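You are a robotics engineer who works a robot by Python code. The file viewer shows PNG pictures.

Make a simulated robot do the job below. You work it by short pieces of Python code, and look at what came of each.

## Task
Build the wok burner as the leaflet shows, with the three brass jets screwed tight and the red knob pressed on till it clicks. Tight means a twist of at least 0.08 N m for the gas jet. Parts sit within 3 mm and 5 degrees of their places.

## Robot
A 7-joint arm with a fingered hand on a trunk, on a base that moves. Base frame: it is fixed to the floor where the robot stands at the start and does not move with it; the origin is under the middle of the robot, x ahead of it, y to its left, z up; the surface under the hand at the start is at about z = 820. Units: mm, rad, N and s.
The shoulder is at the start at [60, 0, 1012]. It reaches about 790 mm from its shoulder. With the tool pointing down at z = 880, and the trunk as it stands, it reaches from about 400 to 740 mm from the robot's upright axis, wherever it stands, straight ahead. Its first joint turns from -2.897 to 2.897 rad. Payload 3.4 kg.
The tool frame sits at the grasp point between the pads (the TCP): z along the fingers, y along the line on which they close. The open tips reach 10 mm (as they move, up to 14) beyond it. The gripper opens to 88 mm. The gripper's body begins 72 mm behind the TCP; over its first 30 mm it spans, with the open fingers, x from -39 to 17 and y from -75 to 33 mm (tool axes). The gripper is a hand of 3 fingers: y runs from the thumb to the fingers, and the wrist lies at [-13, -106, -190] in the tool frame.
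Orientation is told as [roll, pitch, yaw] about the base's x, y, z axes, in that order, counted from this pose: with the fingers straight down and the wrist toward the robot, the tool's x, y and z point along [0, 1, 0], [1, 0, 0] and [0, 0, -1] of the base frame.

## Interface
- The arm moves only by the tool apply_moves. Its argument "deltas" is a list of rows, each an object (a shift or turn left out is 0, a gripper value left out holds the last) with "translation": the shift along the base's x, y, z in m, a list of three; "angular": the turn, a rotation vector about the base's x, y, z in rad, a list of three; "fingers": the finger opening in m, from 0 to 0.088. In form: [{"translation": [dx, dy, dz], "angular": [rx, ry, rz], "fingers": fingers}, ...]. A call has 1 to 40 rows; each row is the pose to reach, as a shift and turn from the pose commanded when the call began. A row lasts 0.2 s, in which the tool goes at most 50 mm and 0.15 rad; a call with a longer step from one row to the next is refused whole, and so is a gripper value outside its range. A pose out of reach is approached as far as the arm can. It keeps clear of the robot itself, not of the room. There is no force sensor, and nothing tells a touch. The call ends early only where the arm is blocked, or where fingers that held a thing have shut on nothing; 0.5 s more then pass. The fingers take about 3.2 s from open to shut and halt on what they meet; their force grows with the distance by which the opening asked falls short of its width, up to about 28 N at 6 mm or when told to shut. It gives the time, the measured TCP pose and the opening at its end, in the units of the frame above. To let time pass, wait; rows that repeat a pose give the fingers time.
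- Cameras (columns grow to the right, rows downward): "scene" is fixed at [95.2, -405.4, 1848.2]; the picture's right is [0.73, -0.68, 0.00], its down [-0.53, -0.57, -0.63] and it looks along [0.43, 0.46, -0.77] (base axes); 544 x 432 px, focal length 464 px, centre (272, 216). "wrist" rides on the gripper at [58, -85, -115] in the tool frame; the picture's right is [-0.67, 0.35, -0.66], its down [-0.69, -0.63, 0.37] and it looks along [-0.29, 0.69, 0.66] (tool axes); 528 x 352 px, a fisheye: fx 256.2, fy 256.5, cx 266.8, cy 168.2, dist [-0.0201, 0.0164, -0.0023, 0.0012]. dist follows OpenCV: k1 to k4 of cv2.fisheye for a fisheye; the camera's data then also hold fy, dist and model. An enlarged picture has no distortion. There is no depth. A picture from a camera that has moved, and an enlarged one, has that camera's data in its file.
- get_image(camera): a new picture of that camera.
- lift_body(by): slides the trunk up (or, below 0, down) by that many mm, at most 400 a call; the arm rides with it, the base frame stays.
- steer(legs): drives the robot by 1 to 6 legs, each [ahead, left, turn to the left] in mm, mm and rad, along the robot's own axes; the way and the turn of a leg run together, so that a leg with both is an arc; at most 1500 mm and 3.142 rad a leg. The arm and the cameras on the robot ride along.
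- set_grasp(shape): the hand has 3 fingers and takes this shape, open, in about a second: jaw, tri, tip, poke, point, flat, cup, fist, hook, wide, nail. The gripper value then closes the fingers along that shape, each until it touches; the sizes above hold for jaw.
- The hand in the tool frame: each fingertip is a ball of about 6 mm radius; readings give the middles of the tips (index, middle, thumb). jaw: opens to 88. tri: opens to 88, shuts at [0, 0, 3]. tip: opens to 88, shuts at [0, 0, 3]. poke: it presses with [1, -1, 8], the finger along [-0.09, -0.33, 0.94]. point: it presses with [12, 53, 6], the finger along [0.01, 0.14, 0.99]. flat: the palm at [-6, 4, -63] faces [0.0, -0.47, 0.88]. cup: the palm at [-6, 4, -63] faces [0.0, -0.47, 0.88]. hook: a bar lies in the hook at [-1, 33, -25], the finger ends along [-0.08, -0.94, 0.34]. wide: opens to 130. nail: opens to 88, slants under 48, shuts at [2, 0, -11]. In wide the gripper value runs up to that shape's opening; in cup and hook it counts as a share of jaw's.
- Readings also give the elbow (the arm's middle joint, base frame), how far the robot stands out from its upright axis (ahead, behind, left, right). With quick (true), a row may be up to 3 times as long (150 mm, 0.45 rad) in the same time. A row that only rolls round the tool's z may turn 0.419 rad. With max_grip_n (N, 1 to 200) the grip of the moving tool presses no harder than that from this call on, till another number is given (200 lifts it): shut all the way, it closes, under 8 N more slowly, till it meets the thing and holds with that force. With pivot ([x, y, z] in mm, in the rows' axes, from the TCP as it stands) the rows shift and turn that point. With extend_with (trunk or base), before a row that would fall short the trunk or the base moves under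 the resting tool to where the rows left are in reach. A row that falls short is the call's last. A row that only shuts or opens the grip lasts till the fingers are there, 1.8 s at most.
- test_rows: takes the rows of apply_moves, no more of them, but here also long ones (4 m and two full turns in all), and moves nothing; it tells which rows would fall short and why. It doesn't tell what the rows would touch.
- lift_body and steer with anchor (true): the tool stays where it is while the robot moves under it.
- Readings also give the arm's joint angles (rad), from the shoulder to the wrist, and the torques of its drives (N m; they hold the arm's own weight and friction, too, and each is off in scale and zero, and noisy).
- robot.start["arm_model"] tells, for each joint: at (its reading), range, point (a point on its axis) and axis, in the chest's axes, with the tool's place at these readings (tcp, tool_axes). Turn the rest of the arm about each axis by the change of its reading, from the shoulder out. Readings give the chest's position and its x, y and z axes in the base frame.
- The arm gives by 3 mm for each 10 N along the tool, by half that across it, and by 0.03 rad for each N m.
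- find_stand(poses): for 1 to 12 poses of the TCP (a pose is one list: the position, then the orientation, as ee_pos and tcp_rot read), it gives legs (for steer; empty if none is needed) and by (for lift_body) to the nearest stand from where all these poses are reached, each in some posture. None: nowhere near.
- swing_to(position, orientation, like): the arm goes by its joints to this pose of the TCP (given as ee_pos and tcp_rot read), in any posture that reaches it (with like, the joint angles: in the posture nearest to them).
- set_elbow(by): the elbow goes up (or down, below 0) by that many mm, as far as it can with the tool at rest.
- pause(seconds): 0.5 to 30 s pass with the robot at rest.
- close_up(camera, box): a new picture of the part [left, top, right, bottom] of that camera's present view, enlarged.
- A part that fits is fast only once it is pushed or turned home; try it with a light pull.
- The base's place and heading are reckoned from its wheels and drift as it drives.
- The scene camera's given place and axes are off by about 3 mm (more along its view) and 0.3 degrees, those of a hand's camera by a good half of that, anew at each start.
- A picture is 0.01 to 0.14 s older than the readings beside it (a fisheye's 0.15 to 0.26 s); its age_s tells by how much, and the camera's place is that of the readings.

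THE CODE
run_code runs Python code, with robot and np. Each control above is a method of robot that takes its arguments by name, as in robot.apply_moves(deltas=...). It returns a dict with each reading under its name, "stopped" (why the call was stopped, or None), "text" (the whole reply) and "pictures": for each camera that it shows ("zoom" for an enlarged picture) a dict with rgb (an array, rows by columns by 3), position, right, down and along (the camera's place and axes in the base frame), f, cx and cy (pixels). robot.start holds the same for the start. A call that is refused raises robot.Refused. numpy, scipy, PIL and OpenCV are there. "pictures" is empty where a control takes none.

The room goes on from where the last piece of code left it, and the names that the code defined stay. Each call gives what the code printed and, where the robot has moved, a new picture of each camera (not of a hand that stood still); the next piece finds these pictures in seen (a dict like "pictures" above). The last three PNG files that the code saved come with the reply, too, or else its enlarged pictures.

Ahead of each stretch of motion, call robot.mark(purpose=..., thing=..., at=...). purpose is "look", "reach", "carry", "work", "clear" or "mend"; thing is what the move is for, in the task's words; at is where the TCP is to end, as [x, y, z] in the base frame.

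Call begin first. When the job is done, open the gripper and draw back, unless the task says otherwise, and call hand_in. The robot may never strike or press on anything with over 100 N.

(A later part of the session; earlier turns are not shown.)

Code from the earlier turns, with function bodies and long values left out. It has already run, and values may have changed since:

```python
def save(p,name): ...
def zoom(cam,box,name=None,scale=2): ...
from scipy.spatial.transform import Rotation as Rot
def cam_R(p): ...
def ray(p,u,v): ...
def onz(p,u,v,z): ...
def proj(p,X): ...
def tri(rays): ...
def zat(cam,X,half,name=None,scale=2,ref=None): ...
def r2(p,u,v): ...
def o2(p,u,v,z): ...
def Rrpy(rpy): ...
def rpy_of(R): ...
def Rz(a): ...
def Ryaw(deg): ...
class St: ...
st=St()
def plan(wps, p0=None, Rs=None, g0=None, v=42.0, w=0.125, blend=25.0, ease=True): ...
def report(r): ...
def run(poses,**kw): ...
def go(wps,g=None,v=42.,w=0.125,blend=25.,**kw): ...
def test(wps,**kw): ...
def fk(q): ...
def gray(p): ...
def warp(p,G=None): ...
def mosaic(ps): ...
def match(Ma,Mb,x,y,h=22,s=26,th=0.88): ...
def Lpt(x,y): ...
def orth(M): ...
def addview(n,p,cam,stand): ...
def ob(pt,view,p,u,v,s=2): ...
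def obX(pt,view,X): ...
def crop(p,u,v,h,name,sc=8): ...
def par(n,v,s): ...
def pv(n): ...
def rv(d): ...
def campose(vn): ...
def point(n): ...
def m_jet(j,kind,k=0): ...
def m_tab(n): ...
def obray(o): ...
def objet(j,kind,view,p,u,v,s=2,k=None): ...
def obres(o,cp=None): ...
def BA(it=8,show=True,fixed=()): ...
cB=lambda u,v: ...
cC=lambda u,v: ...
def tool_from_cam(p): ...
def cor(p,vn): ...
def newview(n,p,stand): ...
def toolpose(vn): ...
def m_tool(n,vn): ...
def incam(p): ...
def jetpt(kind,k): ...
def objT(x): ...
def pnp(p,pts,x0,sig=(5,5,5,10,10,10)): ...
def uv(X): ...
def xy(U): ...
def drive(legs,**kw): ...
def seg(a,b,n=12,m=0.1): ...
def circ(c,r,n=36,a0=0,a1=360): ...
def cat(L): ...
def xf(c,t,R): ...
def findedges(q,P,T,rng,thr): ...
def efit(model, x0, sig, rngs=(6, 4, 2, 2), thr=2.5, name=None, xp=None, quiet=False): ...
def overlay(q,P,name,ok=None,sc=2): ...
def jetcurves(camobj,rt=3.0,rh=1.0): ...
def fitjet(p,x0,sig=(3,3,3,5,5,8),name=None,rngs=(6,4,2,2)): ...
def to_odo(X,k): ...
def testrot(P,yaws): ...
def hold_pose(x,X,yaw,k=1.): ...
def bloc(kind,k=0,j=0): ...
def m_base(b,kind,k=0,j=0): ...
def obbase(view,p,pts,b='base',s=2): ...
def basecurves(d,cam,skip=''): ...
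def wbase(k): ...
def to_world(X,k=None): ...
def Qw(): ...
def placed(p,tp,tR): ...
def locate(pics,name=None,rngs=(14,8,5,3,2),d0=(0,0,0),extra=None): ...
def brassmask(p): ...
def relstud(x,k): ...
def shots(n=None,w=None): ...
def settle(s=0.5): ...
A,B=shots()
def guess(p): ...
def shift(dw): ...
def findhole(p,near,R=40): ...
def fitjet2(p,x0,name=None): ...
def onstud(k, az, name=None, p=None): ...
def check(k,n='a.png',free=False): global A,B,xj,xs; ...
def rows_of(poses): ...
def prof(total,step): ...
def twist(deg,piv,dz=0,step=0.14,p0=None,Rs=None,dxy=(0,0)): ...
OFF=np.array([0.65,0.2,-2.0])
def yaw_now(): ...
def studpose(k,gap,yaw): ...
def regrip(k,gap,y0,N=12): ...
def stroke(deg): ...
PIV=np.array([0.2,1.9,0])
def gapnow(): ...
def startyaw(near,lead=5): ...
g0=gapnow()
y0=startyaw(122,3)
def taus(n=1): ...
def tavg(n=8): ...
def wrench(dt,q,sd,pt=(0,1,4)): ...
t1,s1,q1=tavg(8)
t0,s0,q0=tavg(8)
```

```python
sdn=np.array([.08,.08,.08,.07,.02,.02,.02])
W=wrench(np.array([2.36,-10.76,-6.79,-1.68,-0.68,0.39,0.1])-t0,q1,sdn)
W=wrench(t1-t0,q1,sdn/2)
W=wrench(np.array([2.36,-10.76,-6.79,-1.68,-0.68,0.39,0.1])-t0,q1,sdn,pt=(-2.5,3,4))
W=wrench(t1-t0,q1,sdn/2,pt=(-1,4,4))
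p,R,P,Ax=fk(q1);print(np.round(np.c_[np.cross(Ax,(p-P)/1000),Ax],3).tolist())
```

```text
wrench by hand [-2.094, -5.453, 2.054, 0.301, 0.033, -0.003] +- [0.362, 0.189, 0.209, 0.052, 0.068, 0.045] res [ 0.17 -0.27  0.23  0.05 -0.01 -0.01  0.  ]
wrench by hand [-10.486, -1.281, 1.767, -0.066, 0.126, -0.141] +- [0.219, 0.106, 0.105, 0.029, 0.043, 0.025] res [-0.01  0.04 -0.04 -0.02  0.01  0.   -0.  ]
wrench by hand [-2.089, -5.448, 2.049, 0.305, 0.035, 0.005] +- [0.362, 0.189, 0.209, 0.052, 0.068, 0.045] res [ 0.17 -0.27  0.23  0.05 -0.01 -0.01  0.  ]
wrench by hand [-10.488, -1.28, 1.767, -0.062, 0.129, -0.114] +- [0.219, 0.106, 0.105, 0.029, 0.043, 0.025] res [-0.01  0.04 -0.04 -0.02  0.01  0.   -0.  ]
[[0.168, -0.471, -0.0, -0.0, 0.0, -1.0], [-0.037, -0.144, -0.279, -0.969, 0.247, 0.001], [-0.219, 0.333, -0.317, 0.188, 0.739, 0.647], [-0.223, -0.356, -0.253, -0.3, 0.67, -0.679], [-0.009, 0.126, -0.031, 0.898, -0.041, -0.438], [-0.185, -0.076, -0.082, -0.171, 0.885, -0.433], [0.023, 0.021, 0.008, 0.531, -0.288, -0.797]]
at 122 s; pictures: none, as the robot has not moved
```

```python
PIV=np.array([-0.8,1.9,0])
def turnback(k,gap,y0):
    p,R=studpose(k,gap,y0);back=(y0-yaw_now())%360
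    ps=twist(back,PIV,step=0.145);dp=p-ps[-1][0];dR=Rot.from_matrix(R@ps[-1][1].T).as_rotvec();S_=prof(np.radians(back),0.145)
    return [(a+dp*s,Rot.from_rotvec(dR*s).as_matrix()@b,None) for (a,b,_),s in zip(ps,S_)]
ps=turnback('F',0.0,72);r=run(ps+[(ps[-1][0],ps[-1][1],0)],max_grip_n=20)
TQ=[]
for i,n in enumerate('abc'):
    r=run(twist(-(30 if i==0 else 20),PIV,step=0.12));check('F',n+'.png');TQ.append((st.last['joint torques'],st.last['joint angles']));print(TQ[-1],st.last['fingertips'])
    if r['stopped']: break
```

```text
t 126.1 stop None pos [550.8, 568.6, 862.0] err [0.42 0.04 0.87] rpy [ 0.   -0.06 71.96] rerr [ 0.05 -0.02 -0.04] g 8.3
   q [0.182, 0.564, 0.436, 1.728, 0.504, 0.473, -1.206] tau [0.64, -12.51, 0.28, -5.59, 0.09, -0.34, 0.1] tips [[5.9, 10.9, 4.1], [-8.2, 9.9, 3.6], [0.2, -9.7, 2.6]]
t 128.0 stop None pos [550.8, 569.0, 860.9] err [ 1.02 -0.45 -0.23] rpy [ 0.17 -0.17 42.28] rerr [ 0.24 -0.01  0.28] g 7.7
   q [-0.281, 0.431, 0.003, 1.874, 0.424, 0.211, -0.524] tau [1.22, -11.35, -1.38, -5.12, 0.0, -0.38, 0.13] tips [[2.7, 10.4, 3.7], [-9.0, 9.1, 3.6], [-4.0, -10.0, 2.6]]
fit [ 0.11  0.6  -0.09 -0.07  0.04  0.23] +- [0.04 0.03 0.05 0.03 0.03 0.07] n 359 med px 0.25
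true tool [546.68 575.58 859.03] minus cmd [ 0.68  1.07 -2.1 ] rot [0.15 0.12 0.69]
on stud F : hole miss 0.01 gap to boss by hole 0.19 by edges 0.19 flat az 70.5
([1.45, -11.66, -1.58, -4.56, 0.02, -0.3, 0.12], [-0.278, 0.433, 0.007, 1.873, 0.424, 0.211, -0.529]) [[2.1, 11.0, 3.5], [-9.0, 9.1, 3.6], [-4.0, -10.0, 2.6]]
t 129.8 stop None pos [549.3, 571.4, 861.0] err [-0.37  1.25 -0.13] rpy [ 0.06 -0.17 22.52] rerr [ 0.12 -0.14  0.52] g 7.6
   q [-0.906, 0.504, -0.613, 1.88, 0.297, 0.225, 0.096] tau [0.7, -10.29, -3.84, -3.28, -0.15, 0.24, 0.24] tips [[1.2, 10.1, 3.0], [-9.9, 10.3, 2.6], [-8.0, -8.7, 0.9]]
fit [ 0.51  1.46  0.01 -0.02  0.03  0.37] +- [0.03 0.03 0.04 0.03 0.03 0.06] n 384 med px 0.26
true tool [546.47 577.16 858.86] minus cmd [ 0.58  1.94 -2.27] rot [-0.03 -0.17  0.9 ]
on stud F : hole miss 0.05 gap to boss by hole 0.18 by edges 0.16 flat az 10.2
([1.02, -10.72, -3.57, -3.37, -0.06, 0.23, 0.23], [-0.908, 0.504, -0.614, 1.881, 0.297, 0.223, 0.098]) [[2.8, 9.7, 2.4], [-11.0, 10.5, 3.2], [-7.7, -9.6, 0.5]]
t 132.3 stop stopped in row 5: the held thing left the tool; the commanded pose is now the measured one pos [554.0, 574.2, 862.8] err [4.2  3.34 1.67] rpy [ 0.29 -0.23  2.35] rerr [ 0.29 -0.22  0.35] g 3.7
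   q [-1.236, 0.726, -0.974, 1.791, 0.318, 0.407, 0.565] tau [0.39, -9.85, -4.82, -1.68, -0.48, 0.8, -0.04] tips [[4.7, 6.7, 4.5], [-10.8, 9.9, 4.3], [11.0, 2.4, -2.8]]
time_s: 132.3
ee_pos: [554.0, 574.2, 862.8]
tcp_rot: [0.005, -0.004, 0.041]
gripper_width: 3.7
shape: jaw
fingertips: [[4.7, 6.7, 4.5], [-10.8, 9.9, 4.3], [11.0, 2.4, -2.8]]
joint angles: [-1.236, 0.726, -0.974, 1.791, 0.318, 0.407, 0.565]
joint torques: [0.39, -9.85, -4.82, -1.68, -0.48, 0.8, -0.04]
elbow: [187.2, 451.9, 1192.0]
joints allow a turn about the tool's z of: [1.745, -2.618]
trunk travel left (down, up): [-485.0, 105.0]
robot x, y, heading: [97.8, 243.3, 0.312]
stands out: [574.0, 279.0, 274.0, 272.0]
chest position: [99.2, 248.4, 1011.5]
chest axes: [[0.9511, 0.3089, -0.0003], [-0.3089, 0.9511, -0.0015], [-0.0001, 0.0015, 1.0]]
stopped in row 5: the held thing left the tool; the commanded pose is now the measured one
fit [ 1.17  3.27  0.06  0.09 -0.03  0.32] +- [0.02 0.03 0.04 0.03 0.03 0.05] n 366 med px 0.23
true tool [550.17 580.78 860.93] minus cmd [ 4.15  4.86 -0.21] rot [ 0.34 -0.26  0.55]
on stud F : hole miss 1.85 gap to boss by hole 4.2 by edges 4.39 flat az 10.2
([-0.1, -10.13, -3.68, -2.08, -0.25, 0.75, -0.07], [-1.236, 0.726, -0.976, 1.791, 0.318, 0.407, 0.565]) [[4.9, 6.4, 4.6], [-10.2, 8.2, 4.4], [8.6, 2.2, -2.7]]
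at 133 s; pictures: scene, wrist, a.png, b.png, c.png
```

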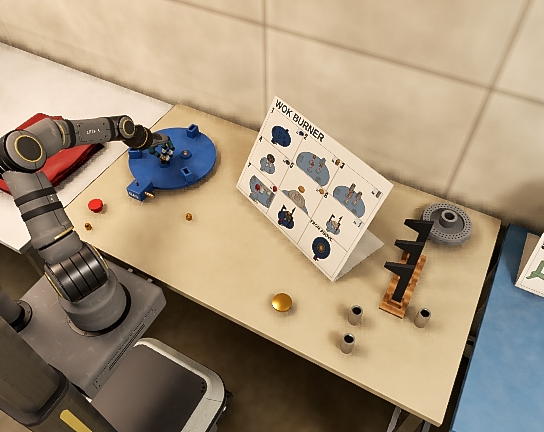

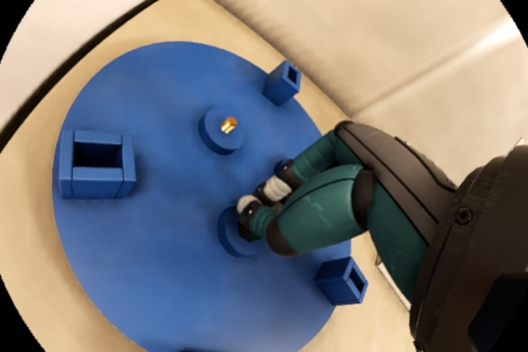

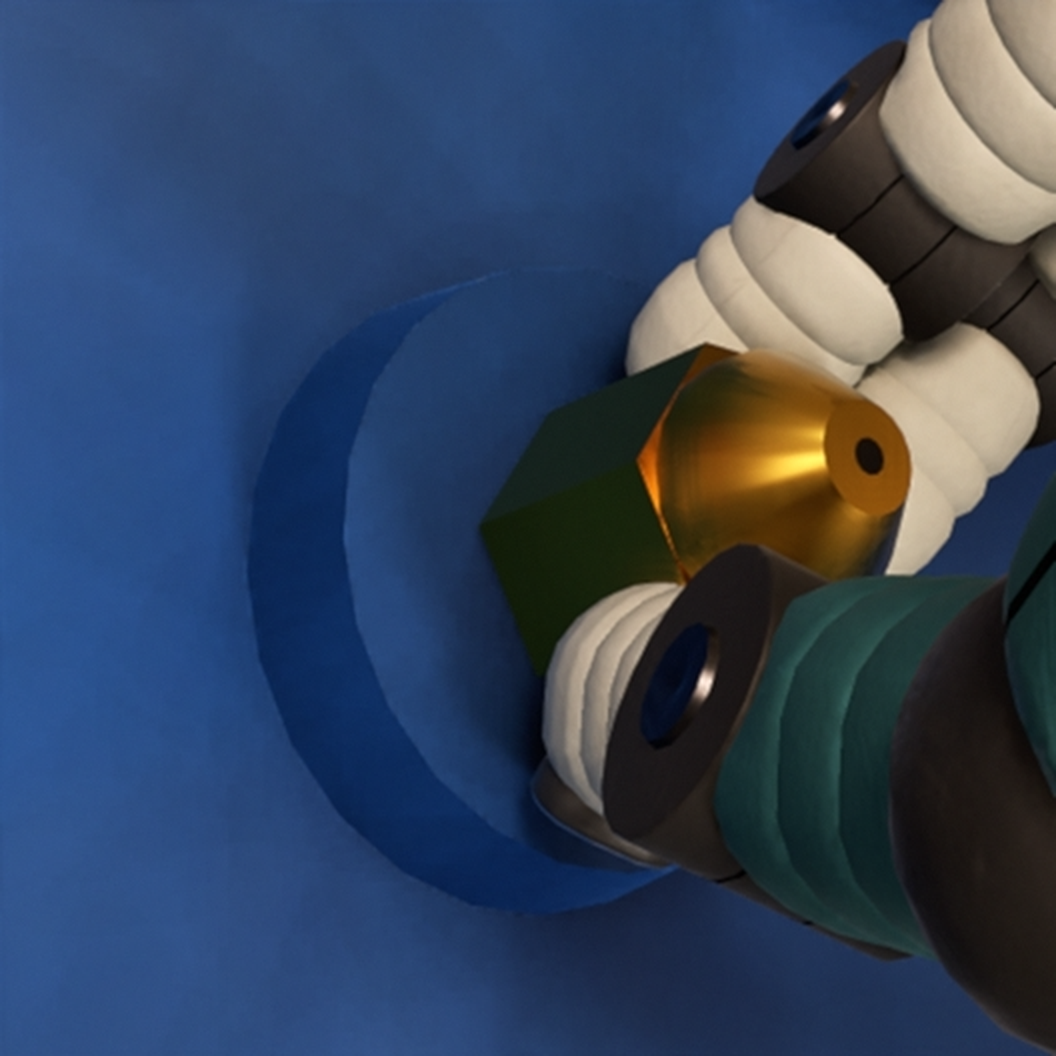

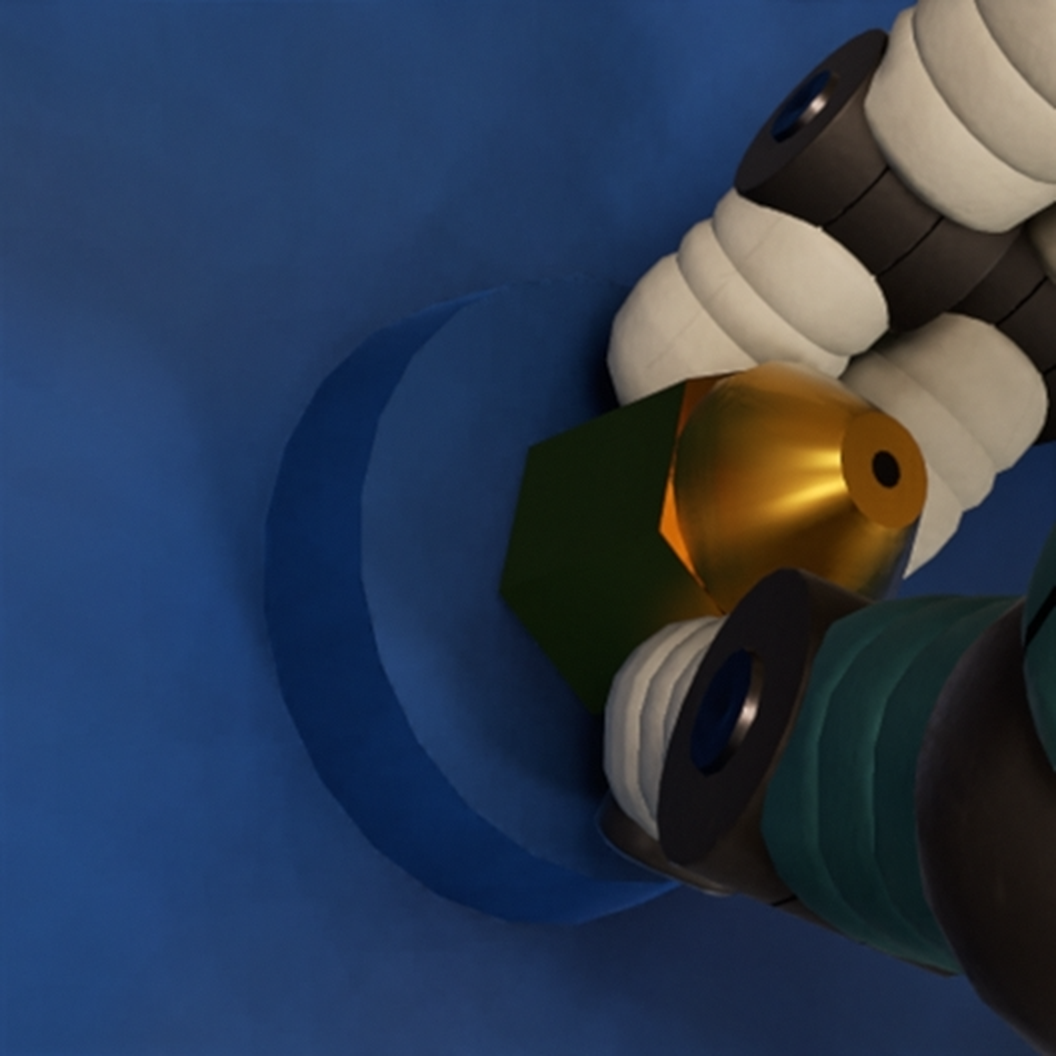

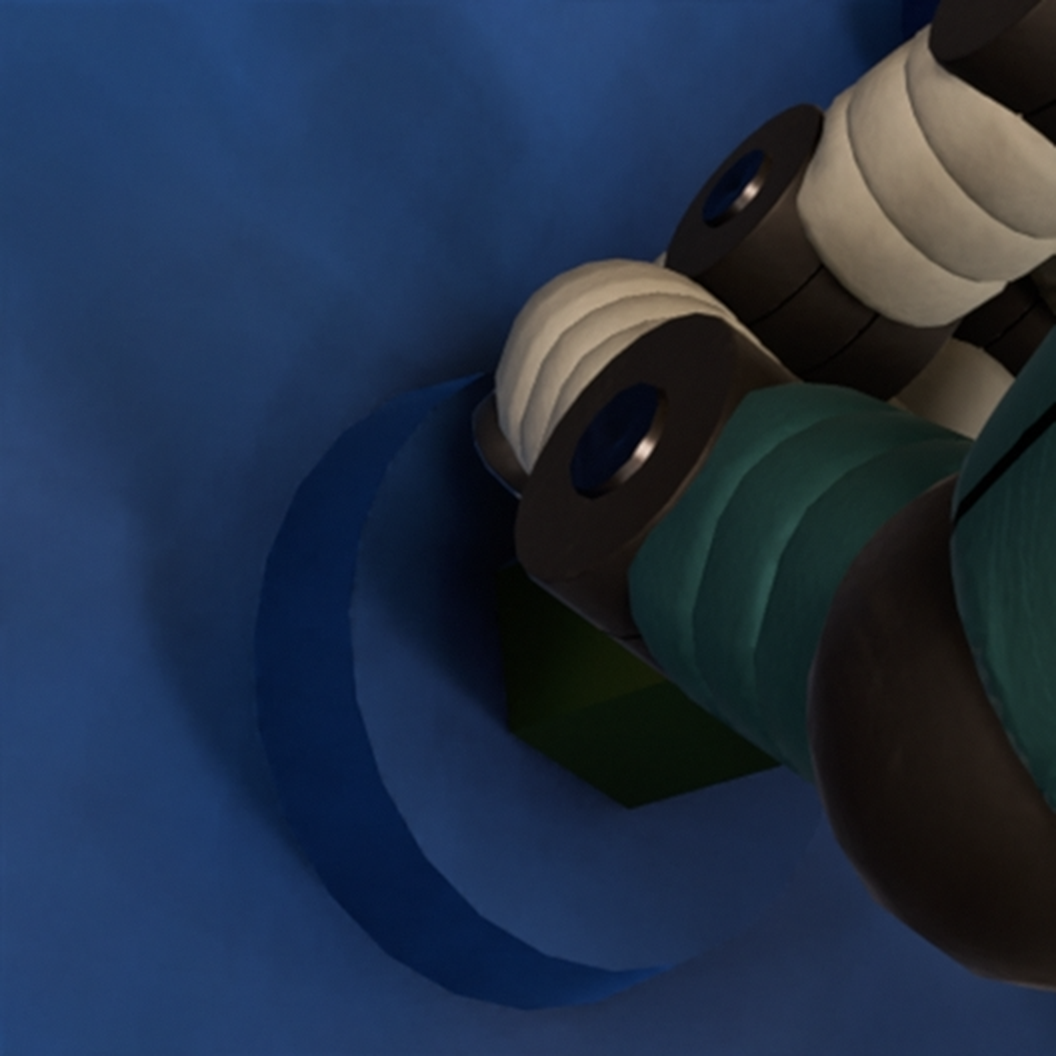

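```python
st.p=to_odo(st.tp-OFF,1);st.R=Rrpy(st.last['tcp_rot'])
FREE=[(q0,t0)]
def jetworld(j): return np.array([*pv(j)[:2],pv('zt')[0]])
def cmd_for(Xw,t,yaw):
    R=Ryaw(yaw);return to_odo(np.array(Xw)-OFF,st.stand)-R@np.array(t,float),R
robot.mark(purpose='clear',thing='brass jet',at=(st.p+[0,0,50]).tolist())
r=run([(st.p,st.R,32)])
yB=pv('jetB')[2]+30-pv('st1')[2]-3
p,R=cmd_for(jetworld('jetB'),[-1,1.2,42],yB)
robot.mark(purpose='reach',thing='brass jet',at=(p-[0,0,30]).tolist())
r=go([(st.p+[-2,-3,55],None,None),(p+[0,0,52],R,None),(p,R,None)],v=35,blend=18)
def lookjet(x0,n='a.png'):
    global A
    settle();FREE.append((np.array(st.last['joint angles']),np.array(st.last['joint torques'])))
    A=zoom('wrist',[186,182,274,270]);return fitjet2(A,x0,n)
xh=lookjet([-1,1.2,42,0,0,3])
```

```text
t 134.0 stop None pos [551.8, 571.9, 861.9] err [-1.53 -3.6  -1.03] rpy [ 0.17 -0.11  2.23] rerr [-0.12  0.11 -0.  ] g 32.5
   q [-1.237, 0.723, -0.976, 1.796, 0.318, 0.408, 0.562] tau [0.25, -10.15, -4.16, -4.1, -0.06, -0.25, 0.09] tips [[3.7, 22.4, 4.3], [-9.6, 22.0, 2.9], [-0.5, -24.4, 2.6]]
t 137.6 stop None pos [484.4, 354.8, 861.3] err [-0.98 -4.88 -0.82] rpy [ 0.17  0.11 70.93] rerr [-0.05  0.2  -0.03] g 32.0
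   q [-0.377, 0.234, -0.773, 2.257, 1.121, 0.895, -2.117] tau [0.33, -6.51, -1.34, -4.0, 0.16, 0.36, 0.09] tips [[3.7, 22.4, 4.3], [-9.6, 22.0, 2.9], [0.6, -23.5, 3.5]]
fit [-1.93 -2.81 43.98  0.32 -0.5   0.07  2.79  0.77] +- [0.12 0.19 0.25 0.31 0.44 0.95 0.05 0.04] n 22 med px 0.35
fit [-1.95 -2.87 44.21  0.8  -0.18 -2.38  2.87  0.77] +- [0.33 0.53 0.76 0.37 0.42 0.63 0.05 0.05] n 24 med px 0.29
at 138 s; pictures: scene, wrist, a.png
```

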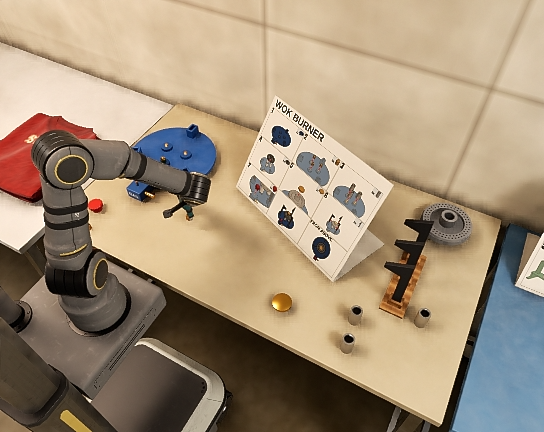

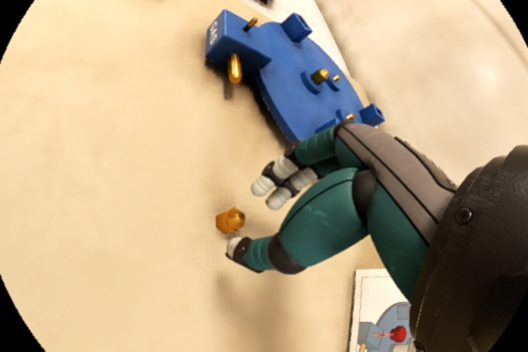

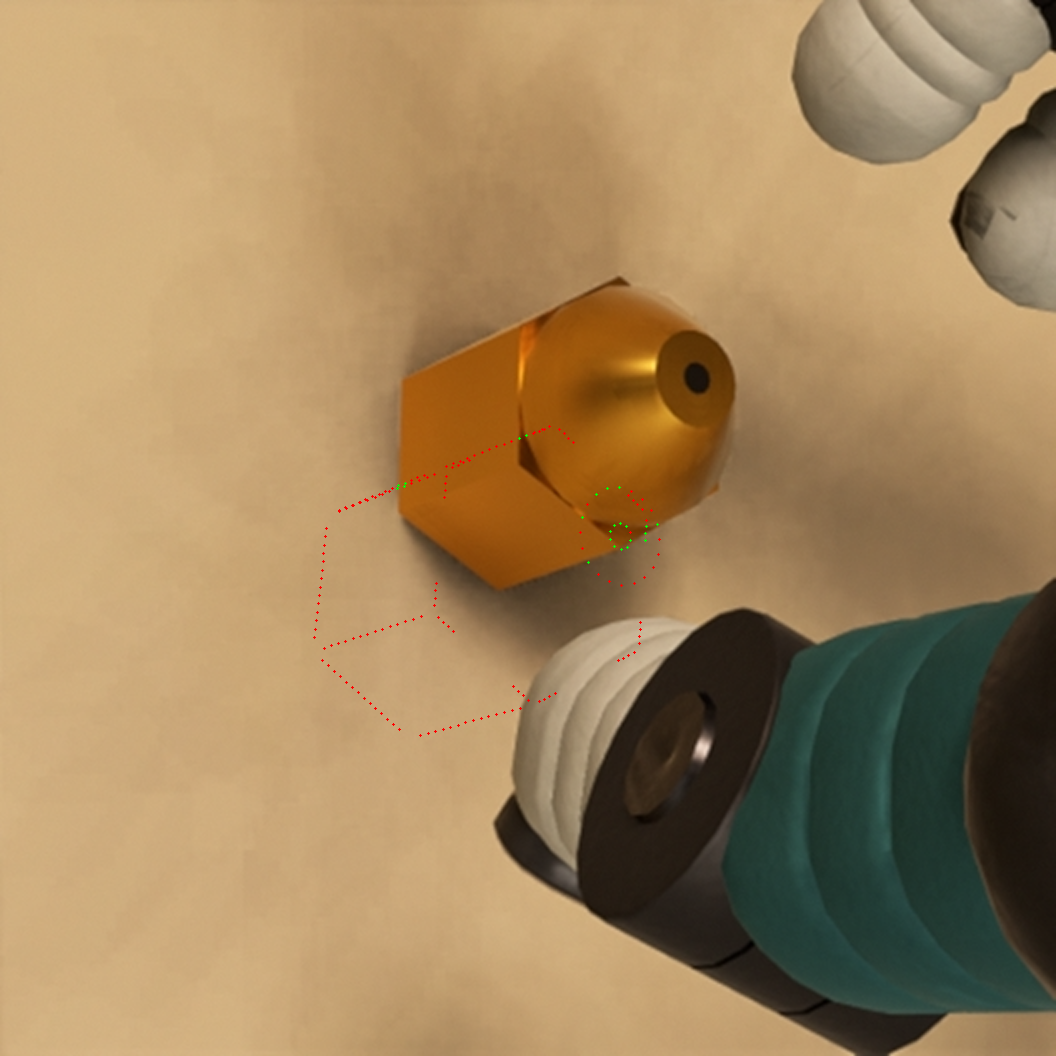

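```python
st.p=st.p+[-1.2,-3.7,-1.3]
findhole.__defaults__=(110,)
xh=fitjet2(A,[-1,6,41,0,0,3],'a.png')
```

```text
fit [-0.16  6.46 40.55 -0.28 -0.14  1.83  2.98  0.95] +- [0.05 0.09 0.17 0.1  0.11 0.15 0.02 0.03] n 152 med px 0.24
fit [-0.04  6.29 40.21 -0.33 -0.27  1.9   2.98  0.94] +- [0.07 0.11 0.22 0.11 0.12 0.17 0.02 0.03] n 147 med px 0.19
at 138 s; pictures: a.png
```

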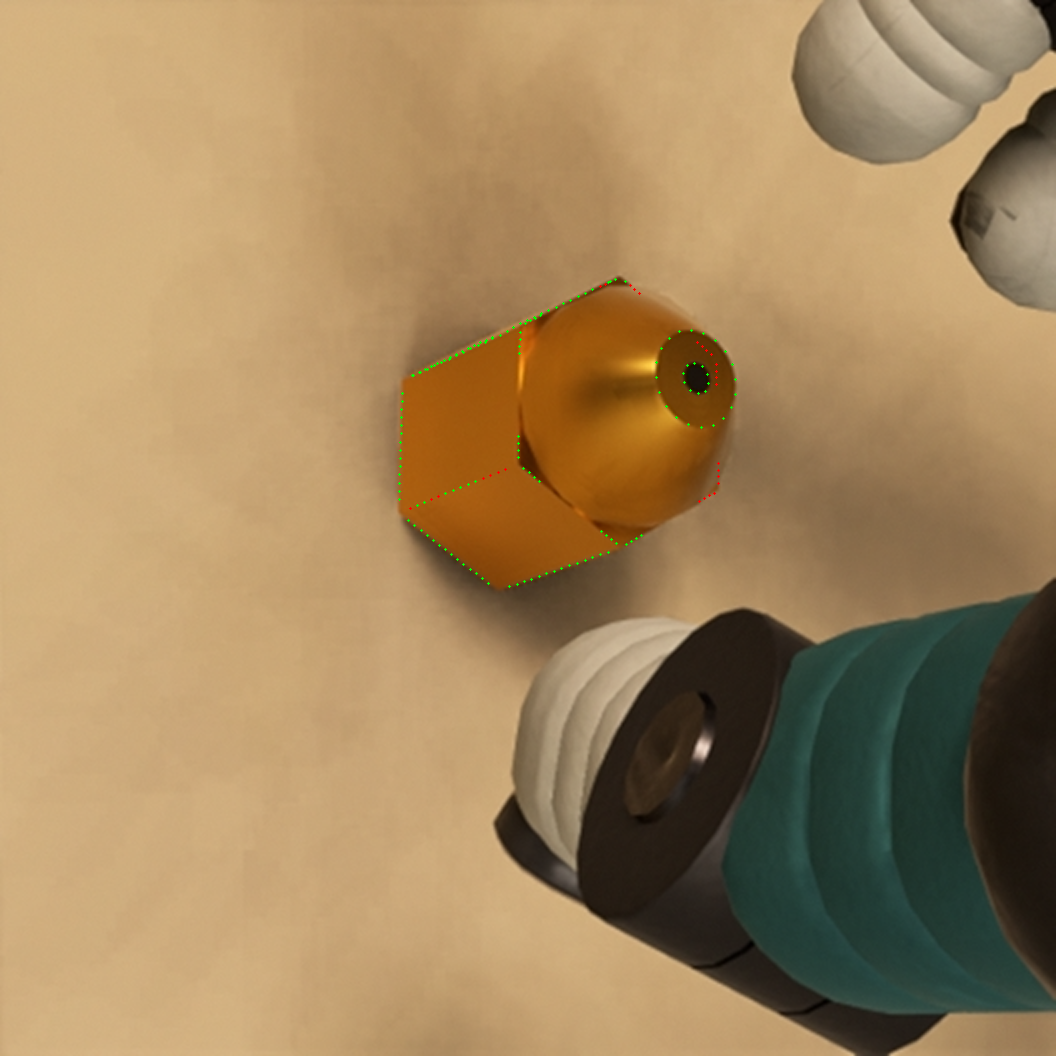

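```python
for k,ys in (('L',[100,108,30,-44]),('L',[100,120,30,-60]),('R',[100,116,30,-68])):
    print(k,ys);testrot(studpose(k,2,0)[0],ys)
print(robot.test_rows(deltas=rows_of([(studpose('L',2,0)[0],Ryaw(y),None) for y in [60,30,-30,-40,-45,-50,-55,-60,-65]]))['text'])
```

```text
L [100, 108, 30, -44]
every row is in reach
fingertips at the last pose, as now bent (base frame): [[618.0, 613.0, 860.0], [608.0, 603.0, 861.0], [582.0, 641.0, 861.0]]
L [100, 120, 30, -60]
would fall short: row 4 (row 4: the arm is stretched; short by 1.0 mm and 0.087 rad; no clear posture reaches the last pose from here; it does with the base 100.0 mm ahead and 0.0 to the left; it does with the tool turned by [0.506, -0.14, 0.0] rad about the base axes; with extend_with the robot looks for a place from which the rows are in reach)
fingertips at the last pose, as now bent (base frame): [[614.0, 608.0, 860.0], [601.0, 601.0, 861.0], [587.0, 645.0, 861.0]]
R [100, 116, 30, -68]
every row is in reach
fingertips at the last pose, as now bent (base frame): [[634.0, 537.0, 860.0], [621.0, 532.0, 861.0], [612.0, 577.0, 861.0]]
would fall short: row 8, 9 (row 8: the arm is stretched; short by 1.0 mm and 0.087 rad; no clear posture reaches the last pose from here; it does with the base 100.0 mm ahead and 0.0 to the left; it does with the tool turned by [0.489, -0.175, 0.0] rad about the base axes; with extend_with the robot looks for a place from which the rows are in reach)
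fingertips at the last pose, as now bent (base frame): [[612.0, 607.0, 860.0], [599.0, 601.0, 861.0], [589.0, 646.0, 861.0]]
at 138 s; pictures: scene, wrist
```

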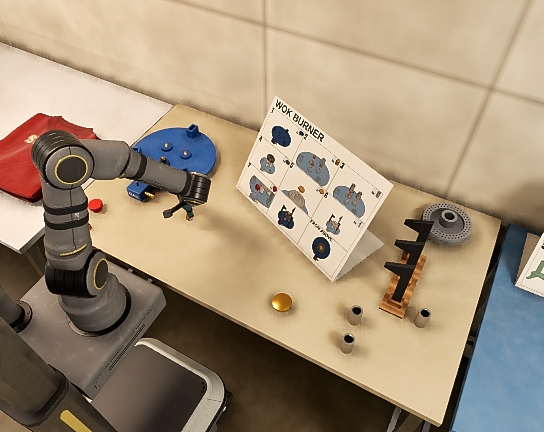

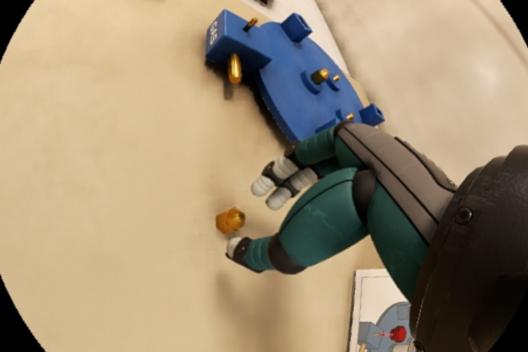

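```python
def gripjet(xh):
    d=st.R@(xh[:3]-np.array([-0.8,1.2,12.8]));p=st.p+d
    ps=plan([(st.p+[d[0],d[1],d[2]*.4],None,None),(p,None,None)],v=9,blend=3)
    return run(ps+[(p,st.R,0)],max_grip_n=10)
r=gripjet(xh)
A=zoom('wrist',[198,172,286,260]);xj=fitjet2(A,[-0.3,2,11,0,0,5],'a.png')
```

```text
t 141.3 stop None pos [485.5, 361.5, 833.7] err [0.37 0.46 0.29] rpy [ 0.17  0.11 71.05] rerr [-0.05  0.2   0.09] g 6.8
   q [-0.379, 0.339, -0.763, 2.264, 1.257, 0.899, -2.232] tau [0.04, -7.24, -1.77, -3.57, 0.28, 0.36, 0.06] tips [[6.1, 5.1, 2.9], [-9.5, 9.9, 3.2], [0.2, -11.3, 1.9]]
fit [-3.91 -1.23 11.37  0.55 -0.04  9.03  2.79  0.89] +- [0.1  0.16 0.2  0.17 0.19 0.36 0.03 0.03] n 55 med px 0.55
fit [-3.88 -1.27 11.4   0.68  0.14  9.12  2.81  0.9 ] +- [0.29 0.48 0.56 0.23 0.26 0.47 0.03 0.04] n 49 med px 0.44
at 141 s; pictures: scene, wrist, a.png
```

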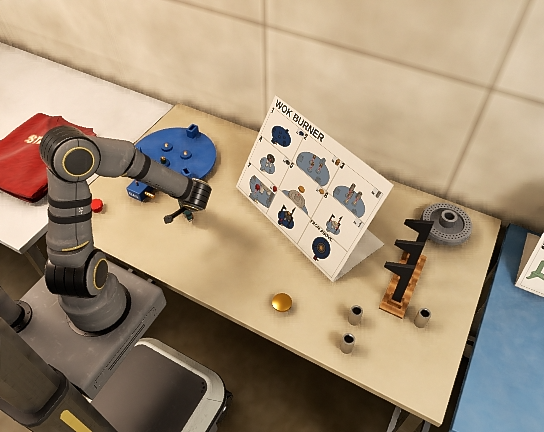

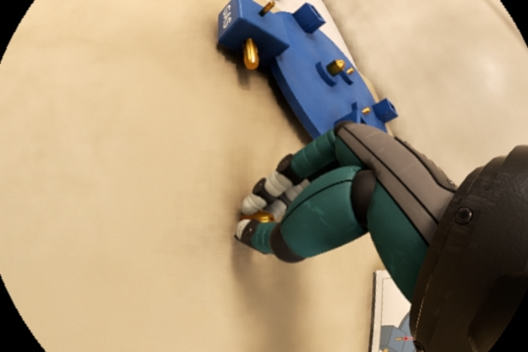

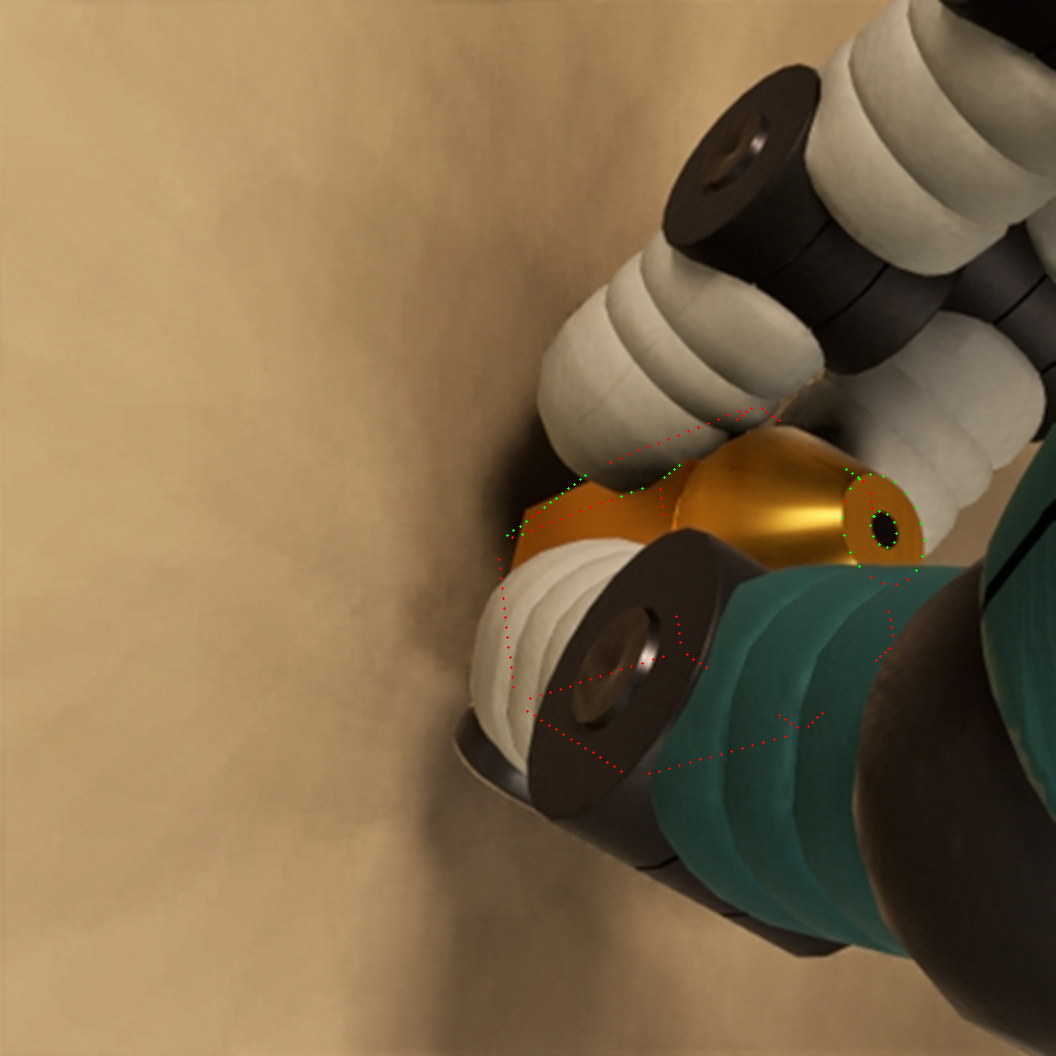

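```python
r=settle();print(r['fingertips'],r['gripper_width'])
A=zoom('wrist',[198,172,286,260],'b.png');xj=fitjet2(A,[-4,-1,11,0,0,-20],'a.png')
S=zoom('scene',[160,190,220,238],'c.png')
```

```text
[[6.1, 5.1, 2.9], [-9.5, 9.9, 3.2], [0.2, -11.3, 1.9]] 7.2
fit [ -4.32  -2.06  11.63   0.34   2.18 -18.15   2.87   0.92] +- [0.09 0.16 0.2  0.16 0.17 0.57 0.03 0.03] n 51 med px 0.36
fit [ -4.47  -1.85  12.01   0.66   2.49 -18.08   2.94   0.92] +- [0.23 0.43 0.54 0.3  0.19 0.88 0.05 0.03] n 49 med px 0.23
at 142 s; pictures: scene, wrist, b.png, a.png, c.png
```

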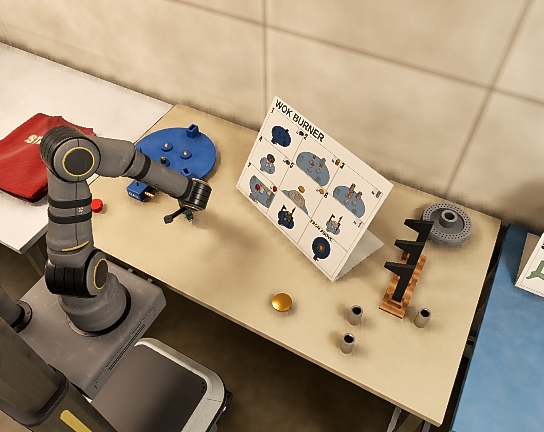

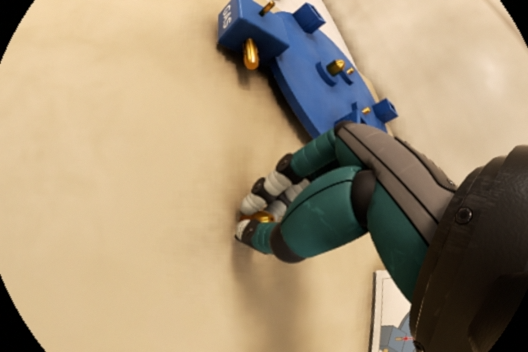

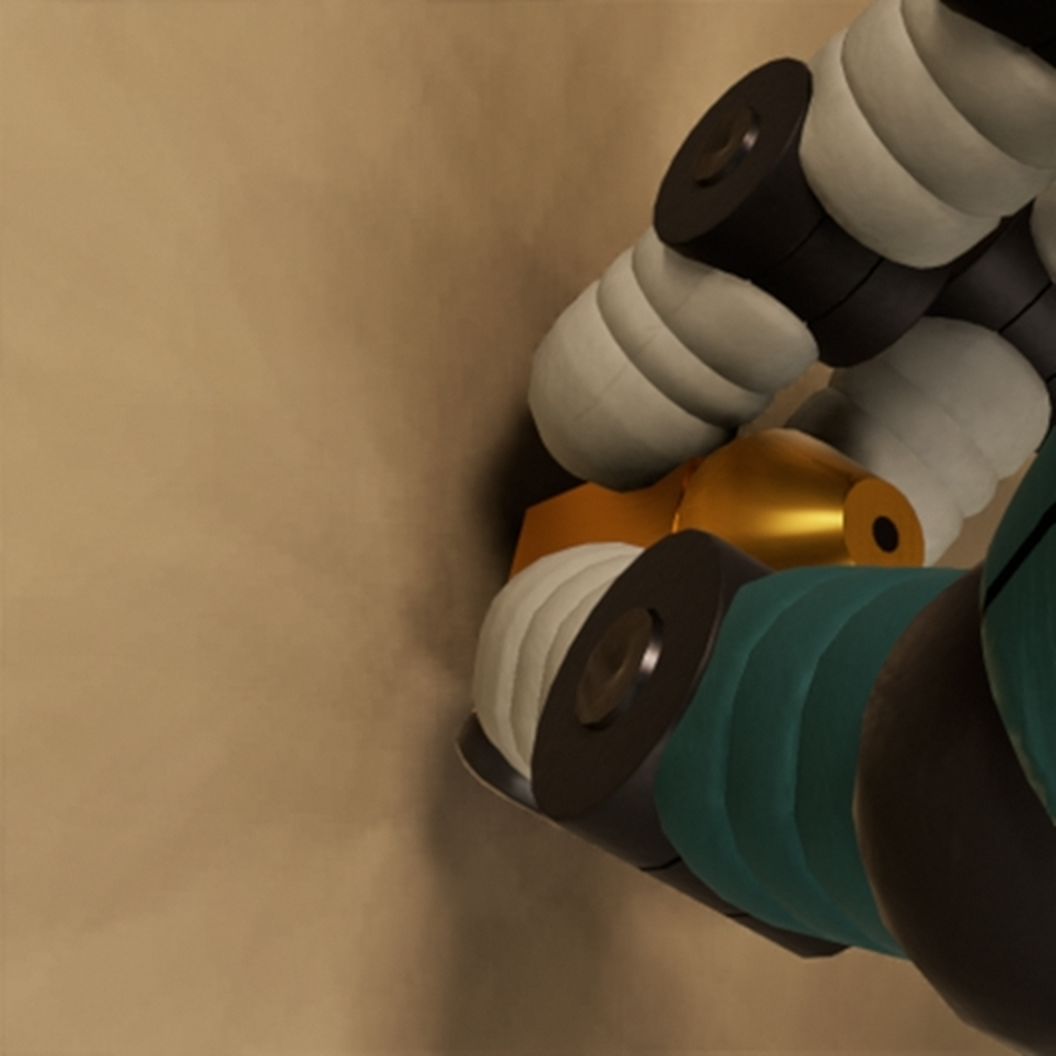

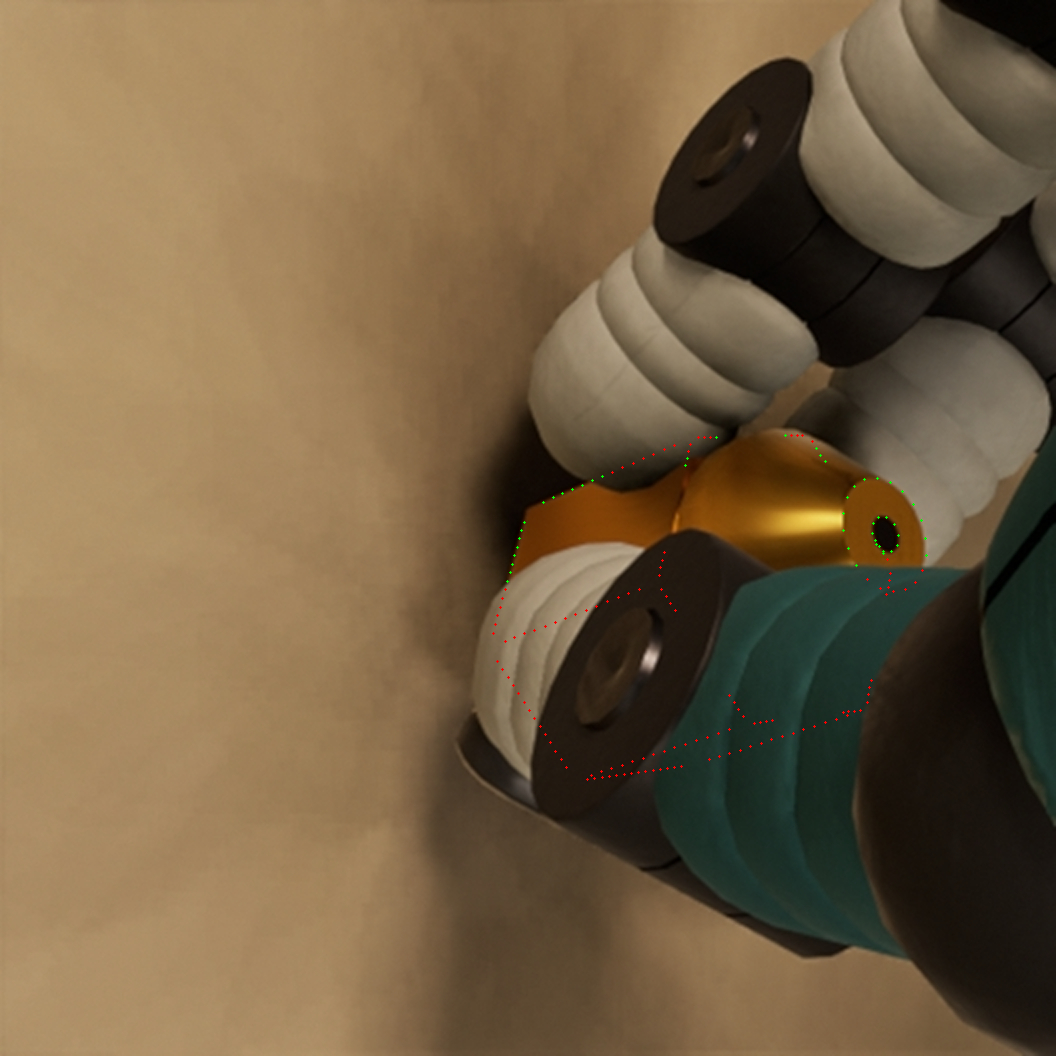

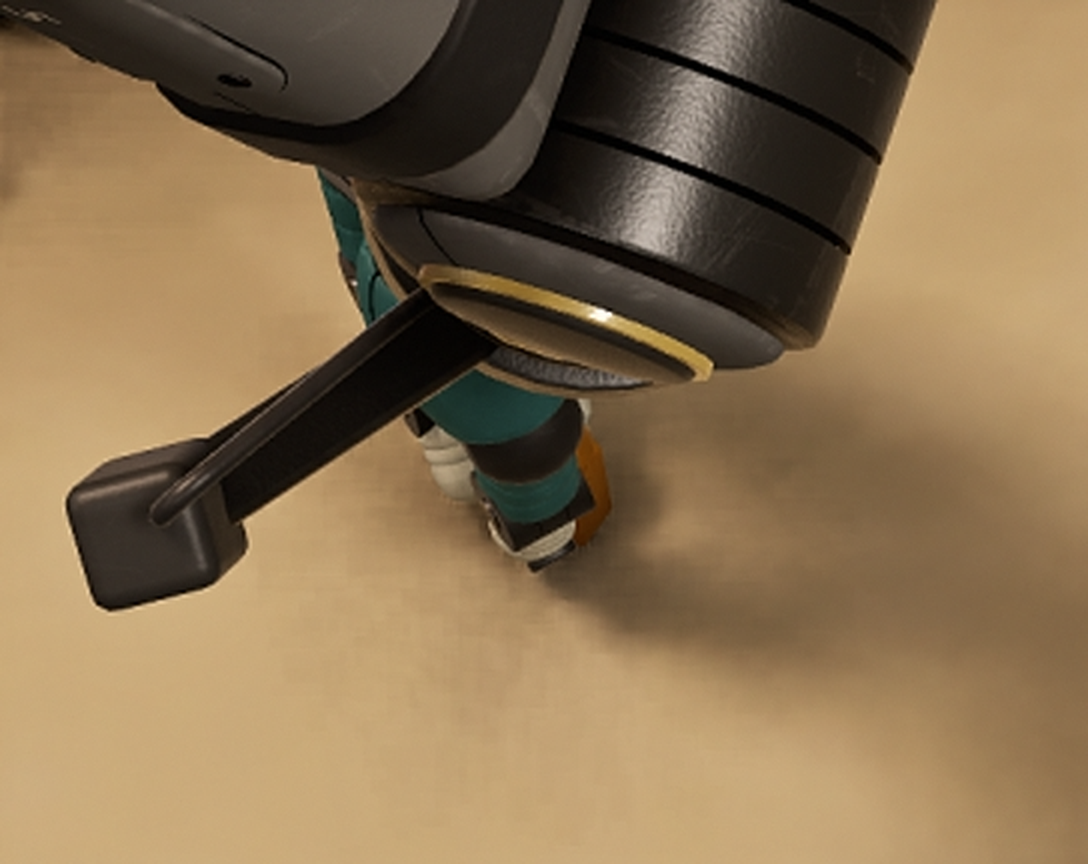

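```python
robot.mark(purpose='mend',thing='brass jet',at=st.p.tolist())
r=run([(st.p,st.R,30)])
xh=lookjet([-4.4,-1.5,12.8,0,0,-18])
```

```text
t 143.2 stop None pos [485.5, 361.6, 833.7] err [0.37 0.56 0.29] rpy [ 0.17  0.11 71.05] rerr [-0.05  0.2   0.09] g 28.9
   q [-0.379, 0.34, -0.763, 2.264, 1.257, 0.899, -2.232] tau [-0.13, -7.58, -1.79, -3.54, 0.24, 0.35, 0.12] tips [[6.7, 20.6, 2.6], [-10.1, 20.5, 3.8], [-0.2, -21.9, 2.1]]
fit [ -5.17  -1.13  12.62  -0.65  -0.98 -17.01   2.99   0.92] +- [0.07 0.11 0.17 0.12 0.14 0.23 0.03 0.03] n 111 med px 0.33
fit [ -5.62  -0.45  13.74  -0.25  -0.57 -17.06   3.     0.94] +- [0.08 0.12 0.2  0.12 0.14 0.19 0.03 0.02] n 115 med px 0.12
at 144 s; pictures: scene, wrist, a.png
```

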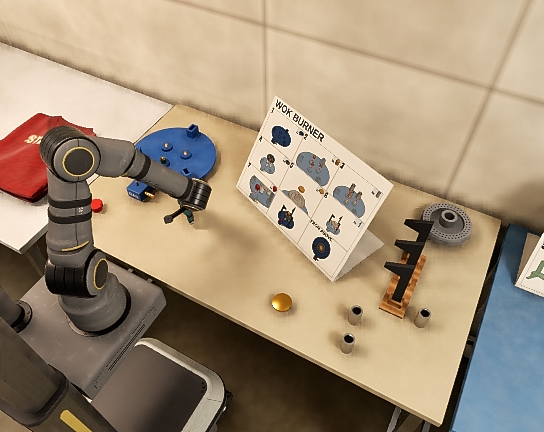

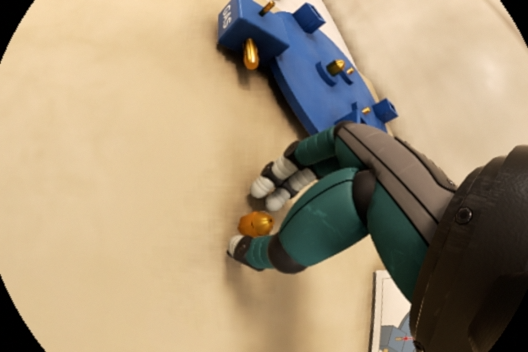

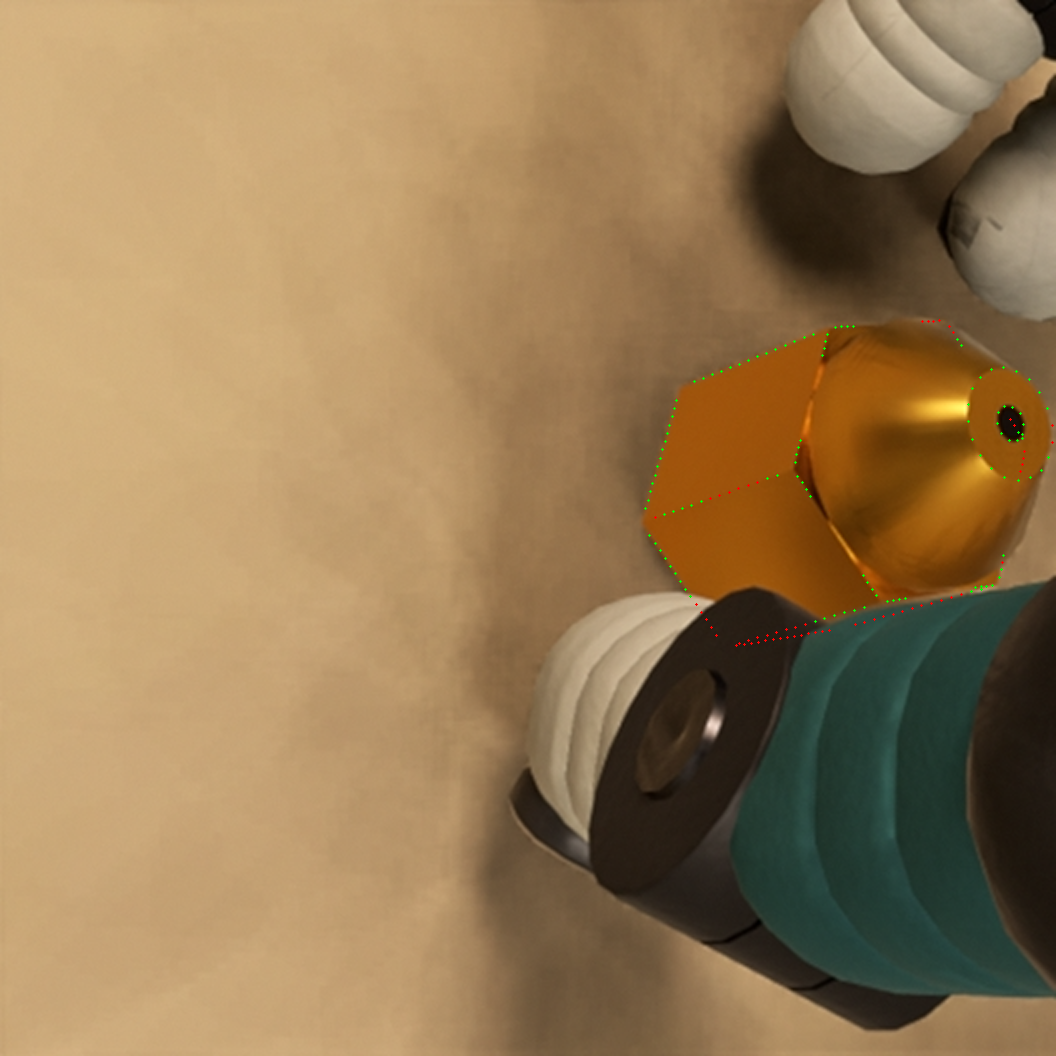

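```python
X=st.p+st.R@xh[:3];R=Ryaw(yaw_now()+xh[5]+60-5);p=X-R@np.array([0.3,0.5,12.6])
ps=plan([(p,R,None)]);print(robot.test_rows(deltas=rows_of(ps))['text'])
r=run(ps+[(p,R,0)],max_grip_n=7)
settle();A=zoom('wrist',[198,172,286,260]);xj=fitjet2(A,[0,1.5,11.5,0,0,5],'a.png')
```

```text
every row is in reach
fingertips at the last pose, as now bent (base frame): [[478.0, 376.0, 830.0], [492.0, 381.0, 829.0], [498.0, 337.0, 831.0]]
t 147.1 stop None pos [491.7, 358.5, 832.6] err [0.96 0.1  0.33] rpy [ -0.23   0.23 108.98] rerr [-0.14 -0.29  0.07] g 7.4
   q [-0.267, 0.571, -0.686, 1.943, 0.99, 1.292, -2.541] tau [-0.15, -9.98, -2.49, -3.5, 0.12, 0.47, 0.13] tips [[5.4, 10.7, 4.7], [-8.5, 6.3, 2.5], [-1.1, -12.8, 2.5]]
fit [ 0.29  0.06 12.92  0.26 -0.18 10.49  3.06  0.95] +- [0.09 0.13 0.18 0.18 0.22 0.36 0.02 0.02] n 77 med px 0.38
fit [ 0.18 -0.63 12.25 -1.01  0.22 11.57  3.01  0.94] +- [0.1  0.17 0.26 0.16 0.18 0.28 0.03 0.03] n 87 med px 0.19
at 148 s; pictures: scene, wrist, a.png
```

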